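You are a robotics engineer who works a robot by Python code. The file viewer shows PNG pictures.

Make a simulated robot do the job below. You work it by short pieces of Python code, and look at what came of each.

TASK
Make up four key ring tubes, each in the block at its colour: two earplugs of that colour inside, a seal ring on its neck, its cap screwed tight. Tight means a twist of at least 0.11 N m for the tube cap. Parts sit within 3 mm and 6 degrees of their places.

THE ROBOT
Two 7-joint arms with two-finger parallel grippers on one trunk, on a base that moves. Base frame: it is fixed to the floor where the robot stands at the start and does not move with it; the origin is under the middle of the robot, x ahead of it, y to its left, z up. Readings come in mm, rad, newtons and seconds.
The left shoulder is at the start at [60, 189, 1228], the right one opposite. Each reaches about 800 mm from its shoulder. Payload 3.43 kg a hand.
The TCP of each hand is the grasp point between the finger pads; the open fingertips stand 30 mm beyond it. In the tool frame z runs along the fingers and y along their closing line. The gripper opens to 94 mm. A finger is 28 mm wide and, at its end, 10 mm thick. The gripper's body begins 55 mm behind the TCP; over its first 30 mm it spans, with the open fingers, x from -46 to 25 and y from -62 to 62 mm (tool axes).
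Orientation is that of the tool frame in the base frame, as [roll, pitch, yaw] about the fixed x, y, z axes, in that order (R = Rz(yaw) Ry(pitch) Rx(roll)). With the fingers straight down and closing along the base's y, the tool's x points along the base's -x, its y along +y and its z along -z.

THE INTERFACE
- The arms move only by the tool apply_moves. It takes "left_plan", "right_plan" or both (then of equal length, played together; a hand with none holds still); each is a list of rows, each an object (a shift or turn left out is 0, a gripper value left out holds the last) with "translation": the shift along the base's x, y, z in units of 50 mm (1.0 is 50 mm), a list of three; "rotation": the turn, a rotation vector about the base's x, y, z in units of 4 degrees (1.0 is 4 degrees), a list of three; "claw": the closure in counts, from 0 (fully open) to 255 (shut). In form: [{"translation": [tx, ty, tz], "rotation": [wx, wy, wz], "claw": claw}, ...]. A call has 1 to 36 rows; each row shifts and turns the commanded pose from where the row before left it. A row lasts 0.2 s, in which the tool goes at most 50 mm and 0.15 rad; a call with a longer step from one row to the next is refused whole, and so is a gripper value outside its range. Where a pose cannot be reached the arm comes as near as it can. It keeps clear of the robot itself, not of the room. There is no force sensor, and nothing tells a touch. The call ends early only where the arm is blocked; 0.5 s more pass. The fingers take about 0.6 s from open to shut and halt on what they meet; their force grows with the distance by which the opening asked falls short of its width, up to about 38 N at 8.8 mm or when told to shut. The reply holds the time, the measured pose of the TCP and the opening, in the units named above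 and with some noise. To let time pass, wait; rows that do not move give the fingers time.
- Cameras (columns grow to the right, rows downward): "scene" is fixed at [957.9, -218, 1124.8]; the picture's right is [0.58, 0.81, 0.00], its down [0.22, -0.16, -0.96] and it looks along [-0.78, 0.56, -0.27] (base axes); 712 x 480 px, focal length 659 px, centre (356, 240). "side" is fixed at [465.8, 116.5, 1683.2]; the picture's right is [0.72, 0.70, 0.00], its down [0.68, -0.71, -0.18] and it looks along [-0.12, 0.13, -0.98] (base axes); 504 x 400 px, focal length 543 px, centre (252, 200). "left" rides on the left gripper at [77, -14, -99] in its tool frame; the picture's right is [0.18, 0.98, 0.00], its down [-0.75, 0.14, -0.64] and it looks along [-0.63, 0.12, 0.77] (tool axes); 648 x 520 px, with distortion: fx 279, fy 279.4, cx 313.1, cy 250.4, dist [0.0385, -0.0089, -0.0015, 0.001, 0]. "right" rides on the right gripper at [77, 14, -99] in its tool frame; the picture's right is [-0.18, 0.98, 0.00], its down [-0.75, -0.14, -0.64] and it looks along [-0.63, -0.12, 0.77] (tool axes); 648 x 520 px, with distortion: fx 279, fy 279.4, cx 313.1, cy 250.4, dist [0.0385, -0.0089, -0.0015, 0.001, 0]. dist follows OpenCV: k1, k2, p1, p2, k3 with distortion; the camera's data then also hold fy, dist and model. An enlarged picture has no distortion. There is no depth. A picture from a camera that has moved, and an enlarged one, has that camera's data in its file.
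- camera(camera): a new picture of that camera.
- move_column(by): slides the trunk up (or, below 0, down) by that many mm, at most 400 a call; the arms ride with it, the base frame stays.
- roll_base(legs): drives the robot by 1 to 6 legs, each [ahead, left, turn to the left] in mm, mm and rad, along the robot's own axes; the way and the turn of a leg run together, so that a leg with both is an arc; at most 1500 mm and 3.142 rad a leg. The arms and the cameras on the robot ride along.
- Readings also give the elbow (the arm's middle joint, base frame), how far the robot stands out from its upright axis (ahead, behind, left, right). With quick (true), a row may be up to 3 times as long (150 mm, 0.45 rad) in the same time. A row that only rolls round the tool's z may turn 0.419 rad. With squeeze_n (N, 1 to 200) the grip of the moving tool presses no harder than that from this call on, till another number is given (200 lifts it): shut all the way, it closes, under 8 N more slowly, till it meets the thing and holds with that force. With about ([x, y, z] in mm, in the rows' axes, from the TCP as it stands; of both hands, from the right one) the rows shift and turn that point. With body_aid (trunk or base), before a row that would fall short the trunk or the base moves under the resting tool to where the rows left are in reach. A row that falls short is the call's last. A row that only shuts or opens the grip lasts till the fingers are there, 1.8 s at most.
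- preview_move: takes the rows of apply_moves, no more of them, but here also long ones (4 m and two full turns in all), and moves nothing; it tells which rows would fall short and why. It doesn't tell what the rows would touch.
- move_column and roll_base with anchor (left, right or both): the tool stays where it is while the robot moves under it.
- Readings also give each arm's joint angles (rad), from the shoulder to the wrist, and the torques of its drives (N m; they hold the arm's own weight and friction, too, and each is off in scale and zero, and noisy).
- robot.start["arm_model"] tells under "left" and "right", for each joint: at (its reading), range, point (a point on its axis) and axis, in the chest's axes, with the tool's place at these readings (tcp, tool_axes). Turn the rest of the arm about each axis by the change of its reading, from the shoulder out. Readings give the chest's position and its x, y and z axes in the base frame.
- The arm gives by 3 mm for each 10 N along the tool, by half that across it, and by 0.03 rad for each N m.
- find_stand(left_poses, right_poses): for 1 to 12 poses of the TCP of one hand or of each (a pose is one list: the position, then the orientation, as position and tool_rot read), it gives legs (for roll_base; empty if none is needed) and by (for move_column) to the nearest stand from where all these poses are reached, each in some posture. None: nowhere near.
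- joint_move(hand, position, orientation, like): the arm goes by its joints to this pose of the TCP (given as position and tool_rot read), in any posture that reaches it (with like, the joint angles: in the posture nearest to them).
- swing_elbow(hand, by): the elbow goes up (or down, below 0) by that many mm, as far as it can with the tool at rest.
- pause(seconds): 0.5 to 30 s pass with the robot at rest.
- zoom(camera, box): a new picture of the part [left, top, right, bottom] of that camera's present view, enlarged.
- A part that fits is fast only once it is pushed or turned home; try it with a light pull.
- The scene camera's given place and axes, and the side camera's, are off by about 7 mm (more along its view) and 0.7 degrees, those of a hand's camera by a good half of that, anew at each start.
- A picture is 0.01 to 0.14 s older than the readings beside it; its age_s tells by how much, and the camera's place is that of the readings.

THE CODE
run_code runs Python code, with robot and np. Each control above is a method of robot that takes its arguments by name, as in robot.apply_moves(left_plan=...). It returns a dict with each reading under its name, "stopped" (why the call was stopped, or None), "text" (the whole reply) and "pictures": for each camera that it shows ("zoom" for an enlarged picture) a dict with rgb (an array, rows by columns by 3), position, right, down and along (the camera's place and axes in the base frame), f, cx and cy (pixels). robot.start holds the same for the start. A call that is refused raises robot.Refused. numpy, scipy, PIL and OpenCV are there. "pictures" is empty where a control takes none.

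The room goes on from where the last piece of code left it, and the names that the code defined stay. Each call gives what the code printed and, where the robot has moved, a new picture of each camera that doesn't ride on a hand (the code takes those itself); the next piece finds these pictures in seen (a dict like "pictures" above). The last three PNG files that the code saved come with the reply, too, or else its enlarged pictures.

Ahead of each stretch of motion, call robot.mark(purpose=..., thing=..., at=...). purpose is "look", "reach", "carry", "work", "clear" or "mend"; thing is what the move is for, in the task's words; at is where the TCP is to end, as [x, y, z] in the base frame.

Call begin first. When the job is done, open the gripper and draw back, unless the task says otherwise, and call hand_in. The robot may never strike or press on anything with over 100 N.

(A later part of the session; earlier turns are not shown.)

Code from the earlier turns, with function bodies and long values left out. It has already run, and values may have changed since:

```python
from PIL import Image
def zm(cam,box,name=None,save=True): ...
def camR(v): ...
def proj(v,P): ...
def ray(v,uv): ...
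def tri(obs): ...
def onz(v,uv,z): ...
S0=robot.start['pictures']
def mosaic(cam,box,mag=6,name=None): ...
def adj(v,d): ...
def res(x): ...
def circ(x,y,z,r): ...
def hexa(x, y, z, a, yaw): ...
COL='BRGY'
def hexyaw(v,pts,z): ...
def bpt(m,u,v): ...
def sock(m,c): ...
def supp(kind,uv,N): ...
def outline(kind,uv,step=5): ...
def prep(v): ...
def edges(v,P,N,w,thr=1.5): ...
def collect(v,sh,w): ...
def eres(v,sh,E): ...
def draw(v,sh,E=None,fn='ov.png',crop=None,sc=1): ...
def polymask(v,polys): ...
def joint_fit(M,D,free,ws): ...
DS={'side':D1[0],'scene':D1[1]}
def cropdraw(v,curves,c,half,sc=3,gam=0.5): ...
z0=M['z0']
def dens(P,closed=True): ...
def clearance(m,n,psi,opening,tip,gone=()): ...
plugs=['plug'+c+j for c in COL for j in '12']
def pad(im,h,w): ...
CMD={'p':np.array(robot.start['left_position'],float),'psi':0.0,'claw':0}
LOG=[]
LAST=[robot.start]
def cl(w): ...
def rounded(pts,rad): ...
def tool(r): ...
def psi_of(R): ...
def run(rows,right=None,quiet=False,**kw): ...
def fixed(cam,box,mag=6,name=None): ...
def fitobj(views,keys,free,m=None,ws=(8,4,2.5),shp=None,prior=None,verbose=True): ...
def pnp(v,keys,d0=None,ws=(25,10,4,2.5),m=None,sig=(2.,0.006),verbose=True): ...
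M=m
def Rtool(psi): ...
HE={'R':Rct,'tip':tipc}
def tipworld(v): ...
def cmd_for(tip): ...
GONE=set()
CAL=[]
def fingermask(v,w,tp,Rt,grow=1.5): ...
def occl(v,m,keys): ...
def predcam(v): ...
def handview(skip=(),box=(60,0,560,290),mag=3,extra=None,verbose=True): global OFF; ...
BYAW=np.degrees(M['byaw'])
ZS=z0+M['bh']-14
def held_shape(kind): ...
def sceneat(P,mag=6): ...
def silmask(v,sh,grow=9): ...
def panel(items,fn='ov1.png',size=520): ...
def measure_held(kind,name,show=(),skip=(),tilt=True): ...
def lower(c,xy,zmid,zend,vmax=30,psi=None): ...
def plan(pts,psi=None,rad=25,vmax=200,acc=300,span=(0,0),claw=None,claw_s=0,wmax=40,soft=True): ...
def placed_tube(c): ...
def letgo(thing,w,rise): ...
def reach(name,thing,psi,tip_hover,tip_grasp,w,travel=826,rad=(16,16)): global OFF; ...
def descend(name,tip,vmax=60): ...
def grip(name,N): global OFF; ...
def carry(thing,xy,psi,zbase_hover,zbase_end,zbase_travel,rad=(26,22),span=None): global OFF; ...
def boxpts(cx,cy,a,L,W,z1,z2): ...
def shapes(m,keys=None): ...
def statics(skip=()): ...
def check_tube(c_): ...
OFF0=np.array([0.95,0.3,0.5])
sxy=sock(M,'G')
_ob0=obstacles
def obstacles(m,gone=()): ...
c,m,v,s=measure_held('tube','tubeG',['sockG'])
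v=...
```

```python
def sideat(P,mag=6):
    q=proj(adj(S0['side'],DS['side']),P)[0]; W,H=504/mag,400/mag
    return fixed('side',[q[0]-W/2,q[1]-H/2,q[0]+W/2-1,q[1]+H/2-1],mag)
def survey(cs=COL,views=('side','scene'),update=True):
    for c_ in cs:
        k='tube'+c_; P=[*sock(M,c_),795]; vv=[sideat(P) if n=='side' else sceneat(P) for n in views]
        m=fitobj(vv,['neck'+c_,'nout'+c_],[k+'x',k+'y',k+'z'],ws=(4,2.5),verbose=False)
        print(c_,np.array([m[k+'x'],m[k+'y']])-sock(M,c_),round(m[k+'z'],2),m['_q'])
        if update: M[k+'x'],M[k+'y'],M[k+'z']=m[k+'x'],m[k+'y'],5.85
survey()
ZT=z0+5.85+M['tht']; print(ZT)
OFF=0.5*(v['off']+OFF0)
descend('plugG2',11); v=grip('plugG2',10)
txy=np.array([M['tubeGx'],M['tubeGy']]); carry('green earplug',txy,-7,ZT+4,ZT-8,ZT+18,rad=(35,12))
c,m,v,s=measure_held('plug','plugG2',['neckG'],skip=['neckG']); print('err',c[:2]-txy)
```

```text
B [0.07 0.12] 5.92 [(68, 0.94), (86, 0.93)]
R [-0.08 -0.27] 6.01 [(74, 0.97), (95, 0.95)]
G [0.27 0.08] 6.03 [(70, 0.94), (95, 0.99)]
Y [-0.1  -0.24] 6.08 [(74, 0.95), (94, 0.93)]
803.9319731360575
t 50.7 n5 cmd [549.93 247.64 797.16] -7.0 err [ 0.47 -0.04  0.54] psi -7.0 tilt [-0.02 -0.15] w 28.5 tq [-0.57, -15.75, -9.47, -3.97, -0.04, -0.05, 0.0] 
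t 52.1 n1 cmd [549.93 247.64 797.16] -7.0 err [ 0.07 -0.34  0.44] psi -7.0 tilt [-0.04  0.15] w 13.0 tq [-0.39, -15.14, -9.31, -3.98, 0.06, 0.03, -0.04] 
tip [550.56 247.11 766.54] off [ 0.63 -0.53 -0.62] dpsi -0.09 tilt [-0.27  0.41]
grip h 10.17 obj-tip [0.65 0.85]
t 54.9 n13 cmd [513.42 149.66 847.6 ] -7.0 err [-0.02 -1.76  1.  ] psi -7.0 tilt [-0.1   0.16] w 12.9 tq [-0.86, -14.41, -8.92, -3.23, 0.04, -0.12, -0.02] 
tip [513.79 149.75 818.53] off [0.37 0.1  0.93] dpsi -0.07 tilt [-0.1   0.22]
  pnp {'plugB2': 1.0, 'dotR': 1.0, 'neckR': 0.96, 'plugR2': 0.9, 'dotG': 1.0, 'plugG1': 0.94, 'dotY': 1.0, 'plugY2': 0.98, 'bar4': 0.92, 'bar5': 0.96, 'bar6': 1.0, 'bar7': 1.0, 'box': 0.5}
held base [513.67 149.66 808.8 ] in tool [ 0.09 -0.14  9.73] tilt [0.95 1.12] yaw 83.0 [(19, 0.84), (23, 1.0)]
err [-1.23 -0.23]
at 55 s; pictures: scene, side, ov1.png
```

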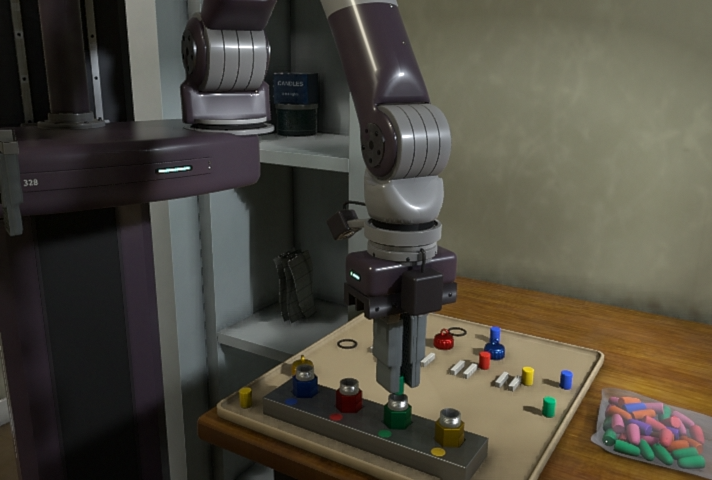

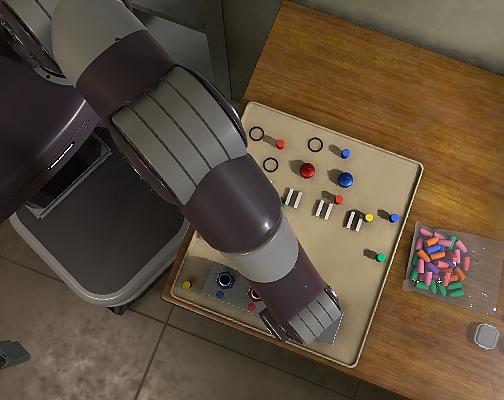

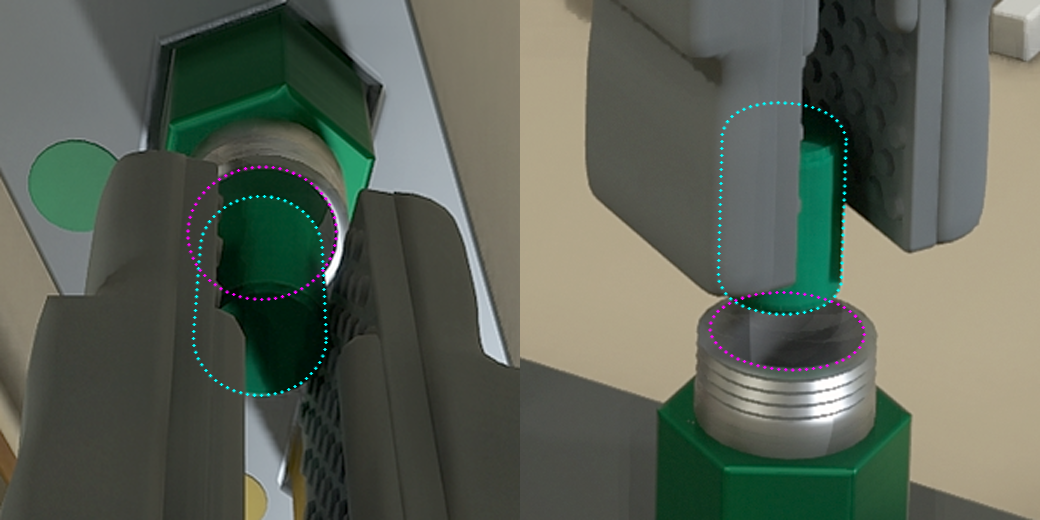

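```python
def put_plug(name,c,v,txy):
    global OFF
    OFF=v['off'].copy(); h=v['tp'][2]-c[2]
    lower(c,c[:2]+0.8*(np.array(txy)-c[:2]),ZT+1.8,ZT+2.2-h)
    s=sceneat([*txy,ZT+3]); Image.fromarray(s['rgb']).save('in.png')
    return s
s1=put_plug('plugG2',c,v,txy)
c,m,v,s=measure_held('plug','plugG2',['neckG'],skip=['neckG'],tilt=False); print('tip over rim',v['tp'][2]-ZT)
```

```text
t 56.1 n5 cmd [514.41 149.84 835.2 ] -7.0 err [-0.41 -1.64  1.  ] psi -7.0 tilt [-0.1   0.16] w 12.9 tq [-0.78, -13.6, -8.77, -3.3, 0.02, -0.11, 0.0] 
tip [515.   149.54 805.89] off [ 0.59 -0.3   0.69] dpsi -0.06 tilt [-0.02  0.25]
  pnp {'plugB2': 1.0, 'dotR': 1.0, 'neckR': 1.0, 'dotG': 1.0, 'plugG1': 0.92, 'dotY': 0.89, 'plugY2': 1.0, 'bar4': 0.98, 'bar5': 0.96, 'bar6': 1.0, 'bar7': 0.98, 'box': 0.41}
held base [514.97 149.49 796.55] in tool [ 0.02 -0.09  9.34] tilt [0. 0.] yaw 83.0 [(16, 0.94), (21, 0.9)]
tip over rim 1.9594249672029491
at 56 s; pictures: scene, side, in.png, ov1.png
```

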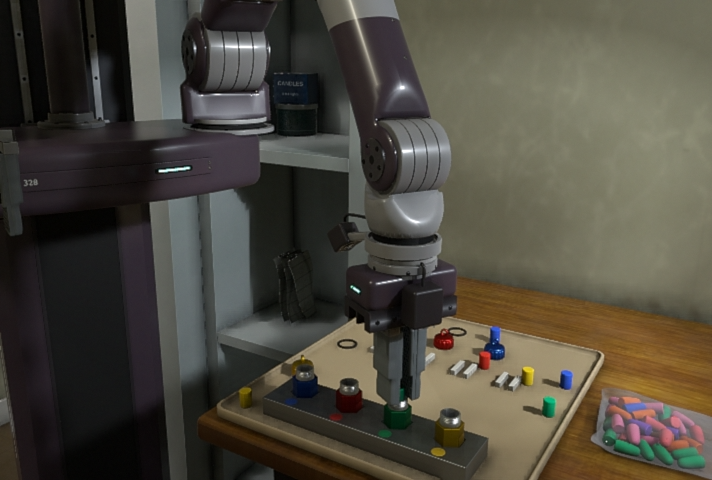

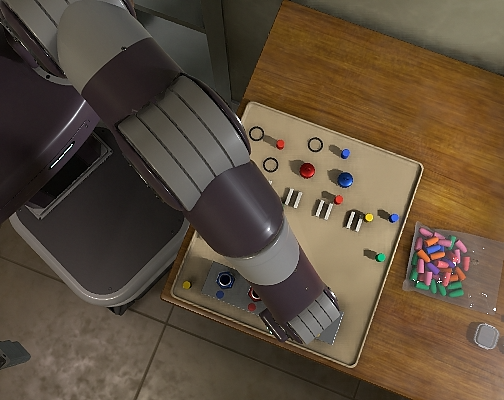

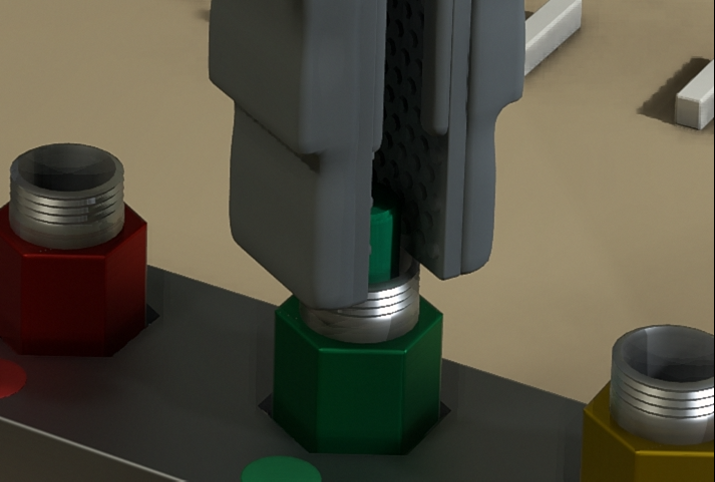

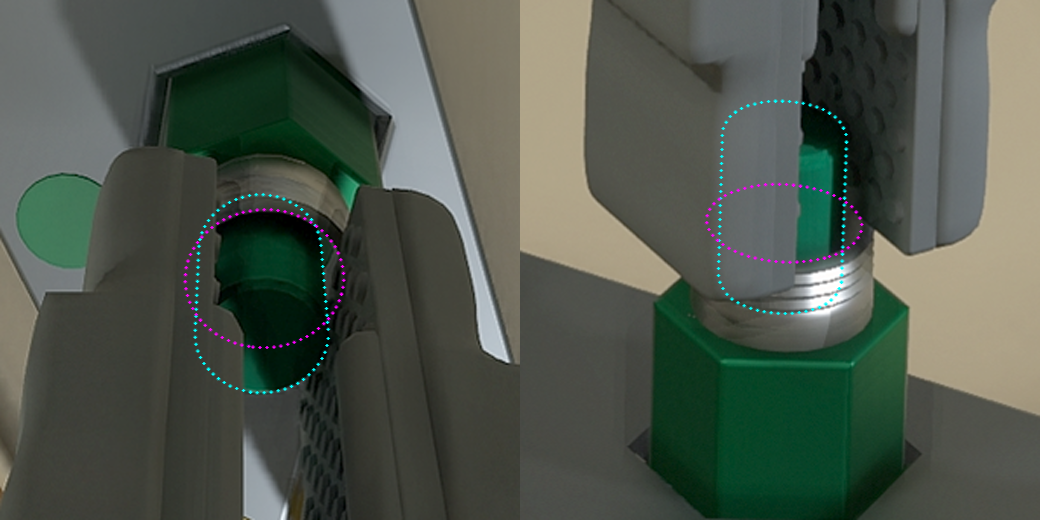

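```python
CN={'B':'blue','R':'red','G':'green','Y':'yellow'}
def verify(name,v,keys=None):
    keys=keys or [name]; m=fitobj([v],keys,[name+'x',name+'y'],verbose=False); d=np.array([m[name+'x']-M[name+'x'],m[name+'y']-M[name+'y']])
    print('  seen',name,'shift',d,m['_q'])
    if np.linalg.norm(d)>0.8 or m['_q'][0][1]<0.6 or m['_q'][0][0]<15:
        Image.fromarray(v['rgb']).save('bad.png'); raise RuntimeError('not where expected: '+name)
def precheck(name):
    s=sceneat([M[name+'x'],M[name+'y'],z0+8]); m=fitobj([s],[name],[name+'x',name+'y'],verbose=False,ws=(4,2.5))
    print('  pre',name,np.array([m[name+'x']-M[name+'x'],m[name+'y']-M[name+'y']]),m['_q'])
def fetch_plug(name,psi_pick,psi_put,rad=(16,30)):
    global OFF,txy
    c_=name[4]; thing=CN[c_]+' earplug'
    v=reach(name,thing,psi_pick,26,11,28,travel=818,rad=rad); verify(name,v)
    OFF=0.5*(v['off']+OFF0); descend(name,11.2); v=grip(name,10)
    assert 11.5<LAST[0]['left_gripper_width']<14.5
    txy=np.array([M['tube%sx'%c_],M['tube%sy'%c_]]); carry(thing,txy,psi_put,ZT+4,ZT-8,ZT+18,rad=(35,12))
    c,m,v,s=measure_held('plug',name,['neck'+c_],skip=['neck'+c_]); print('err',c[:2]-txy)
    return c,m,v,s
def drop_plug(name):
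    letgo(CN[name[4]]+' earplug',28,12); GONE.add(name)
precheck('plugG1')
drop_plug('plugG2')
c,m,v,s=fetch_plug('plugG1',-20,-30,rad=(10,30))
```

```text
pre plugG1 [ 0.02 -0.05] [(66, 1.0)]
t 60.3 n13 cmd [569.09 313.   811.87] -20.0 err [ 0.71 -1.1   0.33] psi -19.8 tilt [ 0.06 -0.18] w 27.7 tq [-0.45, -16.55, -9.54, -4.35, 0.0, -0.04, -0.01] 
tip [570.39 312.61 780.9 ] off [ 1.3  -0.39 -0.97] dpsi 0.19 tilt [-0.03  0.27]
  pnp {'plugB2': 1.0, 'plugG1': 0.98, 'neckY': 0.62, 'plugY2': 0.98, 'bar6': 0.69, 'bar7': 0.85}
  seen plugG1 shift [-0.07 -0.01] [(50, 0.98)]
t 61.7 n5 cmd [568.91 313.34 797.8 ] -20.0 err [-0.51 -3.24 -0.6 ] psi -19.8 tilt [ 0.06 -0.18] w 27.7 tq [-0.61, -16.58, -9.85, -4.41, 0.01, -0.15, -0.01] 
t 63.3 n1 cmd [568.91 313.34 797.8 ] -20.0 err [-0.51 -3.44 -0.3 ] psi -19.7 tilt [0.01 0.03] w 12.6 tq [-0.54, -16.38, -9.9, -4.34, 0.02, -0.08, -0.02] 
tip [569.63 311.38 767.18] off [ 0.72 -1.96 -0.62] dpsi 0.03 tilt [0.11 0.23]
grip h 10.81 obj-tip [0.4  1.92]
t 66.6 n15 cmd [514.19 149.45 848.24] -30.0 err [-0.09 -4.05  0.76] psi -29.9 tilt [-0.13  0.12] w 12.6 tq [-0.62, -14.36, -9.06, -3.24, 0.02, -0.08, -0.01] 
tip [515.19 147.19 818.88] off [ 1.   -2.26  0.64] dpsi 0.12 tilt [0.46 0.05]
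  pnp {'dotB': 0.98, 'neckB': 1.0, 'dotR': 0.86, 'neckR': 1.0, 'bar6': 1.0, 'bar7': 1.0, 'box': 0.81}
held base [515.94 146.66 808.44] in tool [-0.85 -0.13 10.45] tilt [0.62 0.73] yaw 60.0 [(20, 0.95), (33, 1.0)]
err [ 1.04 -3.23]
at 67 s; pictures: scene, side, ov1.png
```

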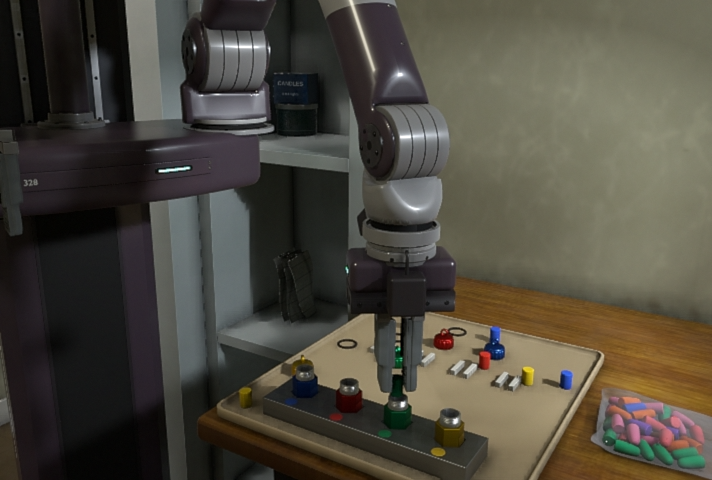

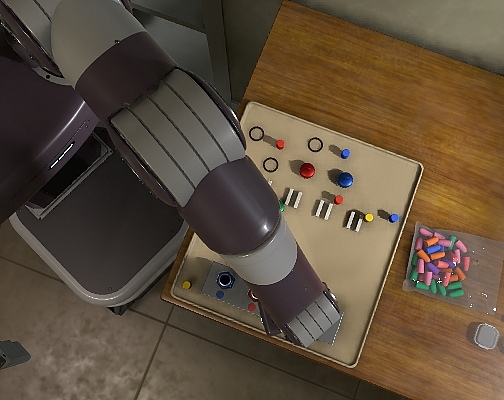

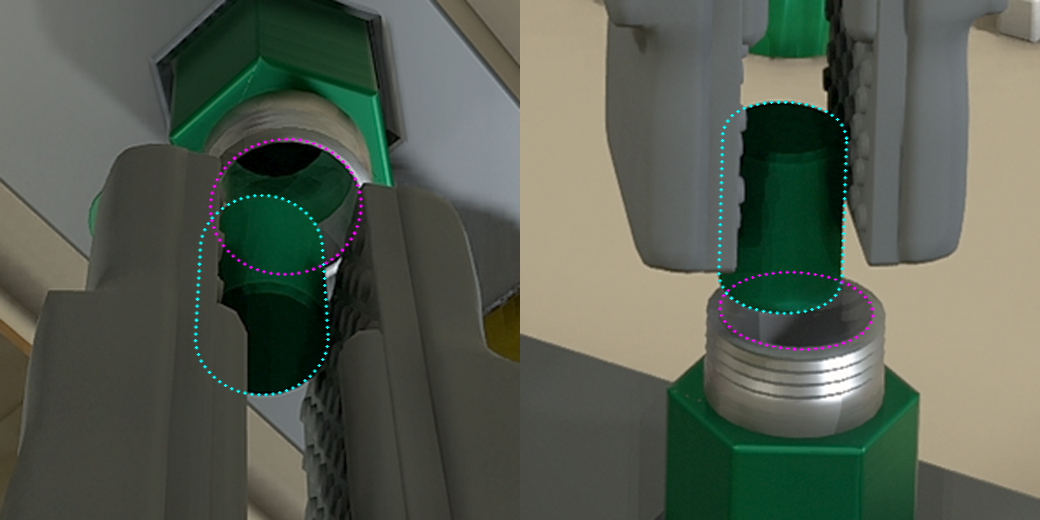

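```python
for cmd,psi,r in LOG[-12:]:
    print(r['t'],np.array(r['left_position'])-cmd,r['robot x, y, heading'],r['chest position'],r['chest axes'][0],r['left_joint angles'][0],'%.4f'%np.arctan2(cmd[1]-189,cmd[0]-60),r['trunk travel left (down, up)'])
print()
for q in CAL[-24:]:
    tp=q['pos']+q['R'].T@HE['tip']; rawtp=q['rawpos']+q['rawR'].T@HE['tip']
    print('pnp-cmd',tp-(q['cmd']-[0,0,30]),'pnp-read',tp-(q['read'][0]+q['read'][1]@[0,0,30]),'pnp-rawcam',tp-rawtp,'%.0f'%q['psi'])
```

```text
45.8 [-0.35 -1.01  0.87] [-1.6, -1.9, 0.003] [1.4, -0.6, 1128.1] [1.0, 0.0, -0.0011] -0.087 -0.0853 [-700.0, 290.0]
46.6 [ 1.75 -1.71  0.97] [-1.6, -1.9, 0.003] [1.8, -0.8, 1128.3] [1.0, -0.0001, -0.0015] -0.087 -0.0853 [-700.0, 290.0]
49.4 [-0.06 -0.27  1.33] [-1.6, -1.9, 0.003] [2.1, -0.3, 1128.3] [1.0, 0.0, -0.0017] 0.119 0.1191 [-700.0, 290.0]
50.7 [ 0.47 -0.04  0.54] [-1.6, -1.9, 0.003] [2.0, -0.4, 1128.3] [1.0, 0.0, -0.0017] 0.119 0.1191 [-700.0, 290.0]
52.1 [ 0.07 -0.34  0.44] [-1.6, -1.9, 0.003] [2.0, -0.4, 1128.3] [1.0, 0.0, -0.0017] 0.117 0.1191 [-700.0, 290.0]
54.9 [-0.02 -1.76  1.  ] [-1.6, -1.9, 0.003] [1.9, -0.7, 1128.3] [1.0, 0.0, -0.0016] -0.089 -0.0866 [-700.0, 290.0]
56.1 [-0.41 -1.64  1.  ] [-1.6, -1.9, 0.003] [1.9, -0.8, 1128.3] [1.0, 0.0, -0.0016] -0.089 -0.0860 [-700.0, 290.0]
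56.8 [-0.21 -2.14  0.9 ] [-1.6, -1.9, 0.003] [1.9, -0.7, 1128.3] [1.0, 0.0, -0.0016] -0.091 -0.0860 [-700.0, 290.0]
60.3 [ 0.71 -1.1   0.33] [-1.6, -1.9, 0.003] [3.3, 1.1, 1128.0] [1.0, 0.0, -0.0018] 0.239 0.2389 [-700.0, 290.0]
61.7 [-0.51 -3.24 -0.6 ] [-1.6, -1.9, 0.003] [3.3, 1.2, 1128.0] [1.0, 0.0, -0.0018] 0.237 0.2396 [-700.0, 290.0]
63.3 [-0.51 -3.44 -0.3 ] [-1.6, -1.9, 0.003] [3.3, 1.2, 1128.0] [1.0, 0.0, -0.0018] 0.236 0.2396 [-700.0, 290.0]
66.6 [-0.09 -4.05  0.76] [-1.6, -1.9, 0.003] [1.7, -0.8, 1128.9] [1.0, 0.0, -0.0016] -0.096 -0.0869 [-700.0, 290.0]

pnp-cmd [ 0.92 -1.15 -0.07] pnp-read [ 1.46 -0.12 -1.28] pnp-rawcam [3.24 0.83 4.31] 91
pnp-cmd [ 0.77 -1.78 -0.19] pnp-read [ 1.49 -0.16 -1.29] pnp-rawcam [4.32 1.3  3.07] 91
pnp-cmd [ 0.45 -0.03 -0.73] pnp-read [ 1.    1.37 -0.97] pnp-rawcam [2.25 0.06 3.24] 53
pnp-cmd [0.94 0.15 1.13] pnp-read [ 1.61  0.78 -0.49] pnp-rawcam [3.27 0.05 2.89] 53
pnp-cmd [ 1.29 -0.1  -0.88] pnp-read [ 1.49  0.46 -0.62] pnp-rawcam [ 2.19 -0.62  3.32] 20
pnp-cmd [ 1.32 -0.44  0.28] pnp-read [ 2.4   0.39 -0.37] pnp-rawcam [ 1.23 -1.35  1.9 ] 20
pnp-cmd [1.32 0.24 0.12] pnp-read [ 0.09  0.4  -1.64] pnp-rawcam [ 0.77 -0.41  3.75] -7
pnp-cmd [1.09 0.08 1.29] pnp-read [ 1.14  0.36 -1.15] pnp-rawcam [ 1.36 -0.1   2.47] -7
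pnp-cmd [1.6  0.8  0.69] pnp-read [ 0.81  1.33 -1.24] pnp-rawcam [ 3.02 -0.05  3.13] 19
pnp-cmd [ 0.77 -0.03 -0.21] pnp-read [ 0.91  1.1  -0.14] pnp-rawcam [ 2.32 -0.64  2.94] 19
pnp-cmd [1.04 0.86 0.82] pnp-read [ 1.16  1.22 -1.22] pnp-rawcam [ 1.23 -0.67  2.27] -7
pnp-cmd [0.95 0.93 1.61] pnp-read [ 1.07  1.3  -0.43] pnp-rawcam [ 1.14 -0.59  3.06] -7
pnp-cmd [0.96 0.5  2.05] pnp-read [ 0.37  2.24 -0.85] pnp-rawcam [ 2.02 -0.47  1.22] -7
pnp-cmd [0.87 1.13 0.27] pnp-read [ 1.03  0.57 -0.67] pnp-rawcam [ 2.9  -1.14  1.85] 13
pnp-cmd [ 0.77 -0.61  0.33] pnp-read [ 0.78  0.09 -1.29] pnp-rawcam [ 1.61 -1.15  2.17] 13
pnp-cmd [ 0.44 -0.58 -0.07] pnp-read [ 0.4  -0.14 -0.36] pnp-rawcam [ 2.78 -1.55  3.4 ] -7
pnp-cmd [ 0.77 -0.13  0.7 ] pnp-read [ 1.3   0.84 -0.17] pnp-rawcam [ 0.83 -0.02  2.52] -7
pnp-cmd [ 1.6   0.35 -0.09] pnp-read [ 1.66  0.7  -1.42] pnp-rawcam [ 0.94 -0.1   3.  ] -7
pnp-cmd [ 0.63 -0.53 -0.62] pnp-read [ 0.58 -0.27 -1.06] pnp-rawcam [-0.    0.15  2.29] -7
pnp-cmd [0.37 0.1  0.93] pnp-read [ 0.44  1.77 -0.07] pnp-rawcam [0.91 0.63 3.03] -7
pnp-cmd [ 0.59 -0.3   0.69] pnp-read [ 1.05  1.25 -0.31] pnp-rawcam [ 0.56 -0.97  3.54] -7
pnp-cmd [ 1.3  -0.39 -0.97] pnp-read [ 0.56  0.8  -1.3 ] pnp-rawcam [ 0.5  -0.61  3.19] -20
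pnp-cmd [ 0.72 -1.96 -0.62] pnp-read [ 1.23  1.46 -0.32] pnp-rawcam [ 0.47 -0.71  2.32] -20
pnp-cmd [ 1.   -2.26  0.64] pnp-read [ 1.15  1.73 -0.12] pnp-rawcam [-0.24  0.28  4.9 ] -30
at 67 s; pictures: none, as the robot has not moved
```

```python
def nudge(d,vmax=20):
    return run(plan([CMD['p']+np.array(d,float)],vmax=vmax,acc=100))
OFF=v['off'].copy()
nudge([*(txy-c[:2]),ZT+2.2-c[2]])
c,m,v,s=measure_held('plug','plugG1',['neckG'],skip=['neckG']); print('err',c[:2]-txy,c[2]-ZT)
```

```text
t 67.3 n3 cmd [513.15 152.68 845.94] -30.0 err [-0.65 -3.18  0.66] psi -29.9 tilt [-0.13  0.12] w 12.6 tq [-0.55, -14.36, -8.96, -3.31, -0.04, 0.04, -0.04] 
tip [513.67 150.93 816.65] off [ 0.51 -1.75  0.71] dpsi 0.13 tilt [0.37 0.07]
  pnp {'dotB': 0.93, 'neckB': 1.0, 'dotR': 0.93, 'neckR': 1.0, 'bar6': 0.98, 'bar7': 1.0, 'box': 0.75}
held base [514.38 150.36 806.33] in tool [-0.85 -0.19 10.33] tilt [0.55 0.65] yaw 60.0 [(19, 0.95), (26, 1.0)]
err [-0.53  0.47] 2.393878674669736
at 67 s; pictures: scene, side, ov1.png
```

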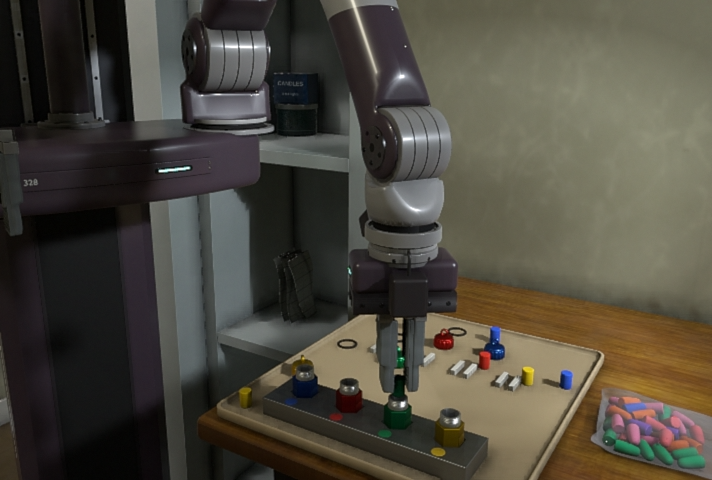

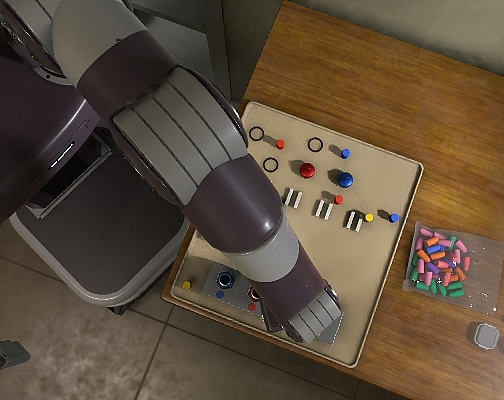

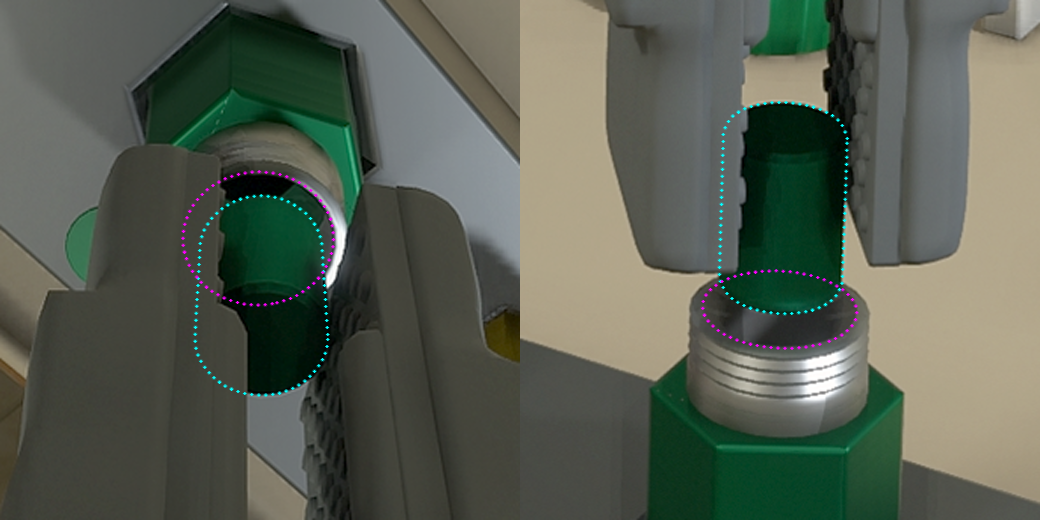

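```python
_hv0=handview
def handview(skip=(),box=(0,0,648,290),mag=3,extra=None,verbose=True):
    global OFF0
    v=_hv0(skip,box,mag,extra,verbose); OFF0=0.55*OFF0+0.45*v['off']; return v
OFF0=np.array([0.75,-1.8,0.3])
def put_plug(name,c,v,txy):
    global OFF
    OFF=v['off'].copy(); h=v['tp'][2]-c[2]
    lower(c,c[:2]+0.8*(np.array(txy)-c[:2]),min(ZT+1.8,c[2]-0.8),ZT+2.2-h)
    w=handview(skip=[name,'neck'+name[4]],verbose=False); OFF=w['off'].copy()
    cc=w['tp']+w['Rt']@(v['Rt'].T@(c-v['tp'])); print('  plug base err',cc[:2]-txy,'depth %.1f'%(ZT-cc[2]))
    assert np.hypot(*(cc[:2]-txy))<2.2 and ZT-cc[2]>5.5
    drop_plug(name)
put_plug('plugG1',c,v,txy)
precheck('plugY2')
c,m,v,s=fetch_plug('plugY2',-37,-37,rad=(10,30))
Image.fromarray(sceneat([*sock(M,'G'),800])['rgb']).save('in.png')
```

```text
t 68.5 n5 cmd [513.58 152.31 835.42] -30.0 err [ 0.22 -3.91  0.78] psi -29.9 tilt [-0.13  0.12] w 12.6 tq [-0.65, -13.98, -9.27, -3.66, -0.02, -0.11, 0.01] 
tip [514.28 149.91 806.27] off [ 0.7  -2.39  0.85] dpsi 0.13 tilt [0.35 0.13]
  plug base err [ 0.08 -0.54] depth 8.0
  pre plugY2 [ 0.   -0.07] [(51, 0.9)]
t 72.4 n14 cmd [509.39 350.87 811.82] -37.0 err [-1.29 -2.17  0.78] psi -36.9 tilt [-0.1  -0.33] w 27.9 tq [-0.37, -14.57, -9.38, -3.74, 0.07, -0.04, -0.02] 
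tip [509.97 348.86 781.85] off [ 0.58 -2.02  0.03] dpsi 0.11 tilt [-0.16  0.19]
  pnp {'capB': 0.32, 'plugB2': 1.0, 'plugR2': 1.0, 'capG': 0.63, 'plugY2': 1.0, 'bar2': 0.93, 'bar3': 0.97, 'bar4': 0.83, 'bar5': 0.67, 'bar6': 0.87, 'bar7': 1.0}
  seen plugY2 shift [-0.   -0.03] [(45, 0.98)]
t 73.7 n5 cmd [509.49 350.84 797.39] -37.0 err [-0.89 -2.44  1.41] psi -36.9 tilt [-0.1  -0.33] w 27.9 tq [-1.0, -15.1, -9.14, -3.67, -0.02, -0.03, 0.02] 
t 75.1 n1 cmd [509.49 350.84 797.39] -37.0 err [-0.89 -2.64  0.91] psi -37.0 tilt [-0.1  -0.04] w 12.5 tq [-0.82, -14.89, -9.18, -3.54, -0.04, -0.11, 0.01] 
tip [510.16 348.86 767.39] off [ 0.66 -1.98 -0.  ] dpsi -0.04 tilt [ 0.27 -0.31]
grip h 11.03 obj-tip [-0.04 -0.05]
t 78.5 n15 cmd [565.36 173.48 848.79] -37.0 err [ 0.24 -3.58  2.41] psi -37.0 tilt [-0.19  0.03] w 12.4 tq [-0.74, -15.49, -9.89, -4.45, 0.02, -0.11, 0.02] 
tip [565.95 171.57 819.98] off [ 0.59 -1.91  1.2 ] dpsi 0.05 tilt [ 0.41 -0.39]
  pnp {'dotR': 0.75, 'neckR': 1.0, 'dotG': 0.95, 'neckG': 1.0, 'box': 1.0}
held base [566.3  171.27 809.06] in tool [-0.35 -0.01 10.93] tilt [0.37 0.31] yaw 53.0 [(20, 0.95), (38, 1.0)]
err [ 0.29 -0.19]
at 79 s; pictures: scene, side, ov1.png, in.png
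```

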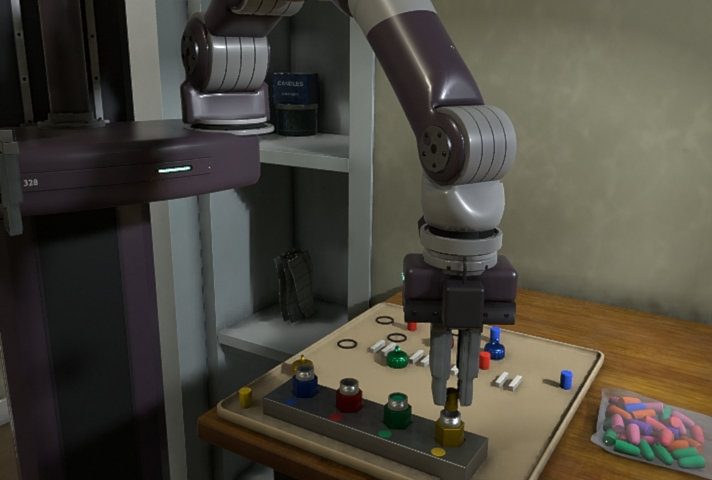

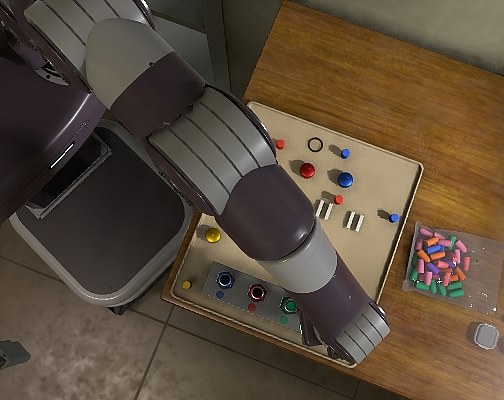

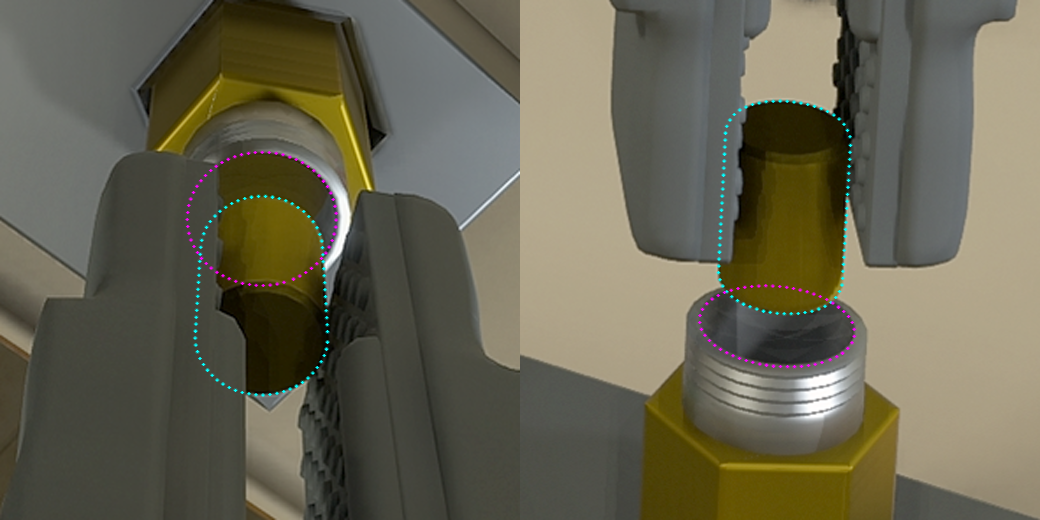

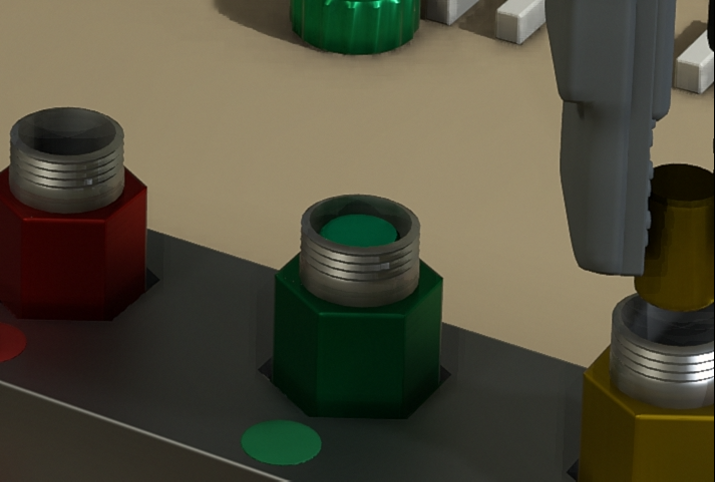

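```python
put_plug('plugY2',c,v,txy)
precheck('plugY1')
c,m,v,s=fetch_plug('plugY1',18,-22,rad=(10,24))
```

```text
t 79.9 n5 cmd [565.13 173.63 834.94] -37.0 err [-0.33 -2.13  0.46] psi -37.0 tilt [-0.1  -0.04] w 12.4 tq [-0.5, -15.92, -9.45, -3.98, 0.04, -0.1, 0.0] 
tip [565.5  171.72 804.62] off [ 0.37 -1.91 -0.31] dpsi 0.01 tilt [ 0.13 -0.46]
  plug base err [-0.22 -0.05] depth 10.2
  pre plugY1 [ 0.06 -0.07] [(53, 0.94)]
t 83.7 n15 cmd [370.52  57.57 812.16] 18.0 err [-1.52 -3.07  0.94] psi 18.1 tilt [-0.17  0.16] w 27.7 tq [-1.27, -11.15, -7.24, -1.61, 0.05, -0.13, 0.02] 
tip [370.43  55.53 782.63] off [-0.1  -2.04  0.47] dpsi 0.00 tilt [-0.24  0.21]
  pnp {'dotB': 1.0, 'ring2': 0.93, 'ring2i': 1.0, 'capY': 0.83, 'plugY1': 1.0, 'ring4': 1.0, 'ring4i': 1.0, 'bar0': 1.0, 'bar1': 1.0}
  seen plugY1 shift [-0.04 -0.01] [(51, 1.0)]
t 85.4 n5 cmd [370.97  57.64 797.16] 18.0 err [-1.97 -2.24  2.54] psi 18.1 tilt [-0.17  0.16] w 27.7 tq [-0.39, -11.07, -7.31, -1.73, 0.02, -0.14, -0.04] 
t 87.0 n1 cmd [370.97  57.64 797.16] 18.0 err [-0.37 -1.14  2.14] psi 18.0 tilt [-0.12 -0.  ] w 12.7 tq [-0.82, -10.63, -7.1, -1.0, -0.06, -0.02, 0.05] 
tip [370.09  55.56 768.86] off [-0.88 -2.09  1.7 ] dpsi -0.29 tilt [-0.14  0.03]
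grip h 12.50 obj-tip [0.95 0.07]
t 90.6 n16 cmd [565.42 173.84 849.48] -22.0 err [ 0.08 -2.54  1.92] psi -21.9 tilt [-0.13 -0.17] w 12.7 tq [-0.52, -16.07, -9.48, -3.89, -0.02, -0.11, -0.01] 
tip [565.67 172.21 819.21] off [ 0.25 -1.63 -0.27] dpsi 0.13 tilt [ 0.11 -0.38]
  pnp {'dotR': 1.0, 'dotG': 0.94, 'neckG': 1.0, 'dotY': 1.0, 'box': 0.42}
held base [564.93 171.88 808.13] in tool [ 0.6  -0.53 11.08] tilt [-1.14  0.39] yaw 68.0 [(23, 1.0), (26, 1.0)]
err [-1.09  0.41]
at 91 s; pictures: scene, side, ov1.png
```

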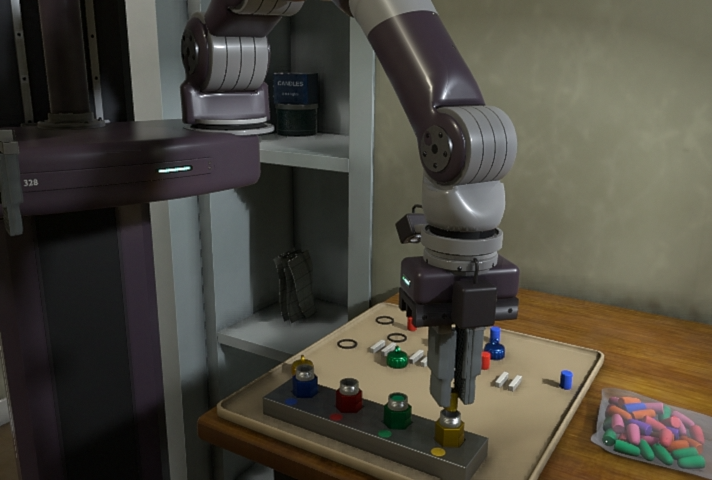

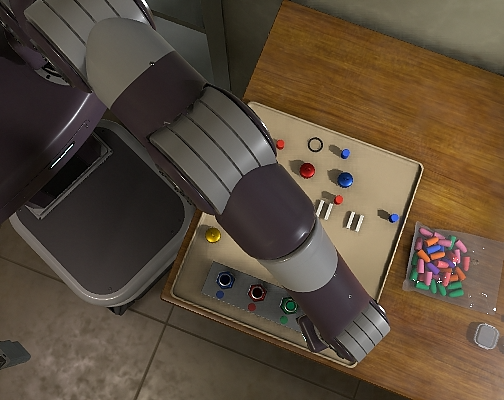

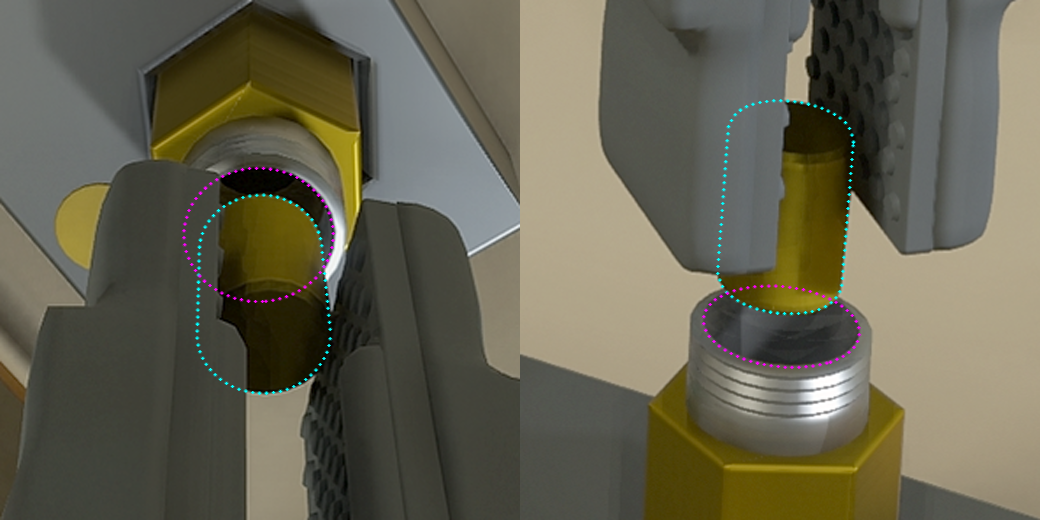

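```python
def put_plug(name,c,v,txy):
    global OFF
    OFF=v['off'].copy(); h=v['tp'][2]-c[2]; dz=0.5*(OFF0[2]-OFF[2])
    if np.hypot(*(c[:2]-txy))>2.2: raise RuntimeError('far off')
    lower(c,c[:2]+0.85*(np.array(txy)-c[:2]),min(ZT+1.8,c[2]-0.8),ZT+2.6-h-dz)
    w=handview(skip=[name,'neck'+name[4]],verbose=False); OFF=w['off'].copy()
    cc=w['tp']+w['Rt']@(v['Rt'].T@(c-v['tp'])); print('  plug base err',cc[:2]-txy,'depth %.1f'%(ZT-cc[2]))
    assert np.hypot(*(cc[:2]-txy))<2.2 and ZT-cc[2]>5.0
    drop_plug(name)
put_plug('plugY1',c,v,txy)
precheck('plugB2')
c,m,v,s=fetch_plug('plugB2',-30,-33,rad=(10,30))
```

```text
t 91.8 n5 cmd [566.34 173.49 836.47] -22.0 err [-0.54 -1.29  0.23] psi -21.9 tilt [-0.13 -0.17] w 12.7 tq [-0.66, -15.6, -9.41, -3.91, 0.05, -0.15, 0.02] 
tip [566.55 172.29 804.95] off [ 0.21 -1.2  -1.52] dpsi 0.10 tilt [-0.01 -0.44]
  plug base err [-0.22  0.47] depth 10.1
  pre plugB2 [ 0.02 -0.04] [(56, 0.98)]
t 96.1 n14 cmd [541.51 380.43 812.83] -30.0 err [ 0.59 -3.33  0.57] psi -29.8 tilt [ 0.11 -0.04] w 27.7 tq [-0.73, -16.47, -9.71, -4.04, 0.01, 0.02, -0.02] 
tip [542.78 378.14 782.6 ] off [ 1.27 -2.29 -0.23] dpsi 0.09 tilt [0.18 0.25]
  pnp {'plugB2': 1.0, 'plugR2': 0.95, 'bar4': 1.0, 'bar5': 0.96, 'bar6': 0.96, 'bar7': 1.0}
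  seen plugB2 shift [-0.08  0.03] [(51, 0.98)]
t 97.4 n5 cmd [540.64 380.96 797.86] -30.0 err [-1.34 -2.86  0.04] psi -29.8 tilt [ 0.11 -0.04] w 27.7 tq [-0.96, -16.22, -9.73, -4.25, -0.06, -0.11, -0.01] 
t 98.8 n1 cmd [540.64 380.96 797.86] -30.0 err [-0.44 -2.06  1.44] psi -29.9 tilt [-0.11 -0.31] w 12.5 tq [-0.15, -16.33, -9.1, -3.73, 0.03, -0.07, -0.08] 
tip [541.13 378.94 767.31] off [ 0.49 -2.03 -0.55] dpsi -0.07 tilt [-0.09 -0.06]
grip h 10.94 obj-tip [ 0.45 -0.06]
t 103.0 n17 cmd [410.83 108.34 849.32] -33.0 err [ 0.27 -1.14 -0.12] psi -32.7 tilt [ 0.07 -0.  ] w 12.5 tq [-0.4, -11.13, -7.99, -2.57, 0.04, -0.12, -0.01] 
tip [413.02 105.88 816.85] off [ 2.19 -2.45 -2.47] dpsi 0.54 tilt [0.04 0.82]
  pnp {'neckG': 0.67, 'capG': 0.93, 'capY': 0.72, 'bar2': 1.0, 'bar3': 0.95, 'bar4': 0.71, 'bar5': 0.91, 'box': 0.79}
held base [412.66 106.35 807.09] in tool [0.48 0.08 9.77] tilt [-0.91 -0.1 ] yaw 57.0 [(13, 0.85), (25, 0.96)]
err [0.92 0.19]
at 103 s; pictures: scene, side, ov1.png
```

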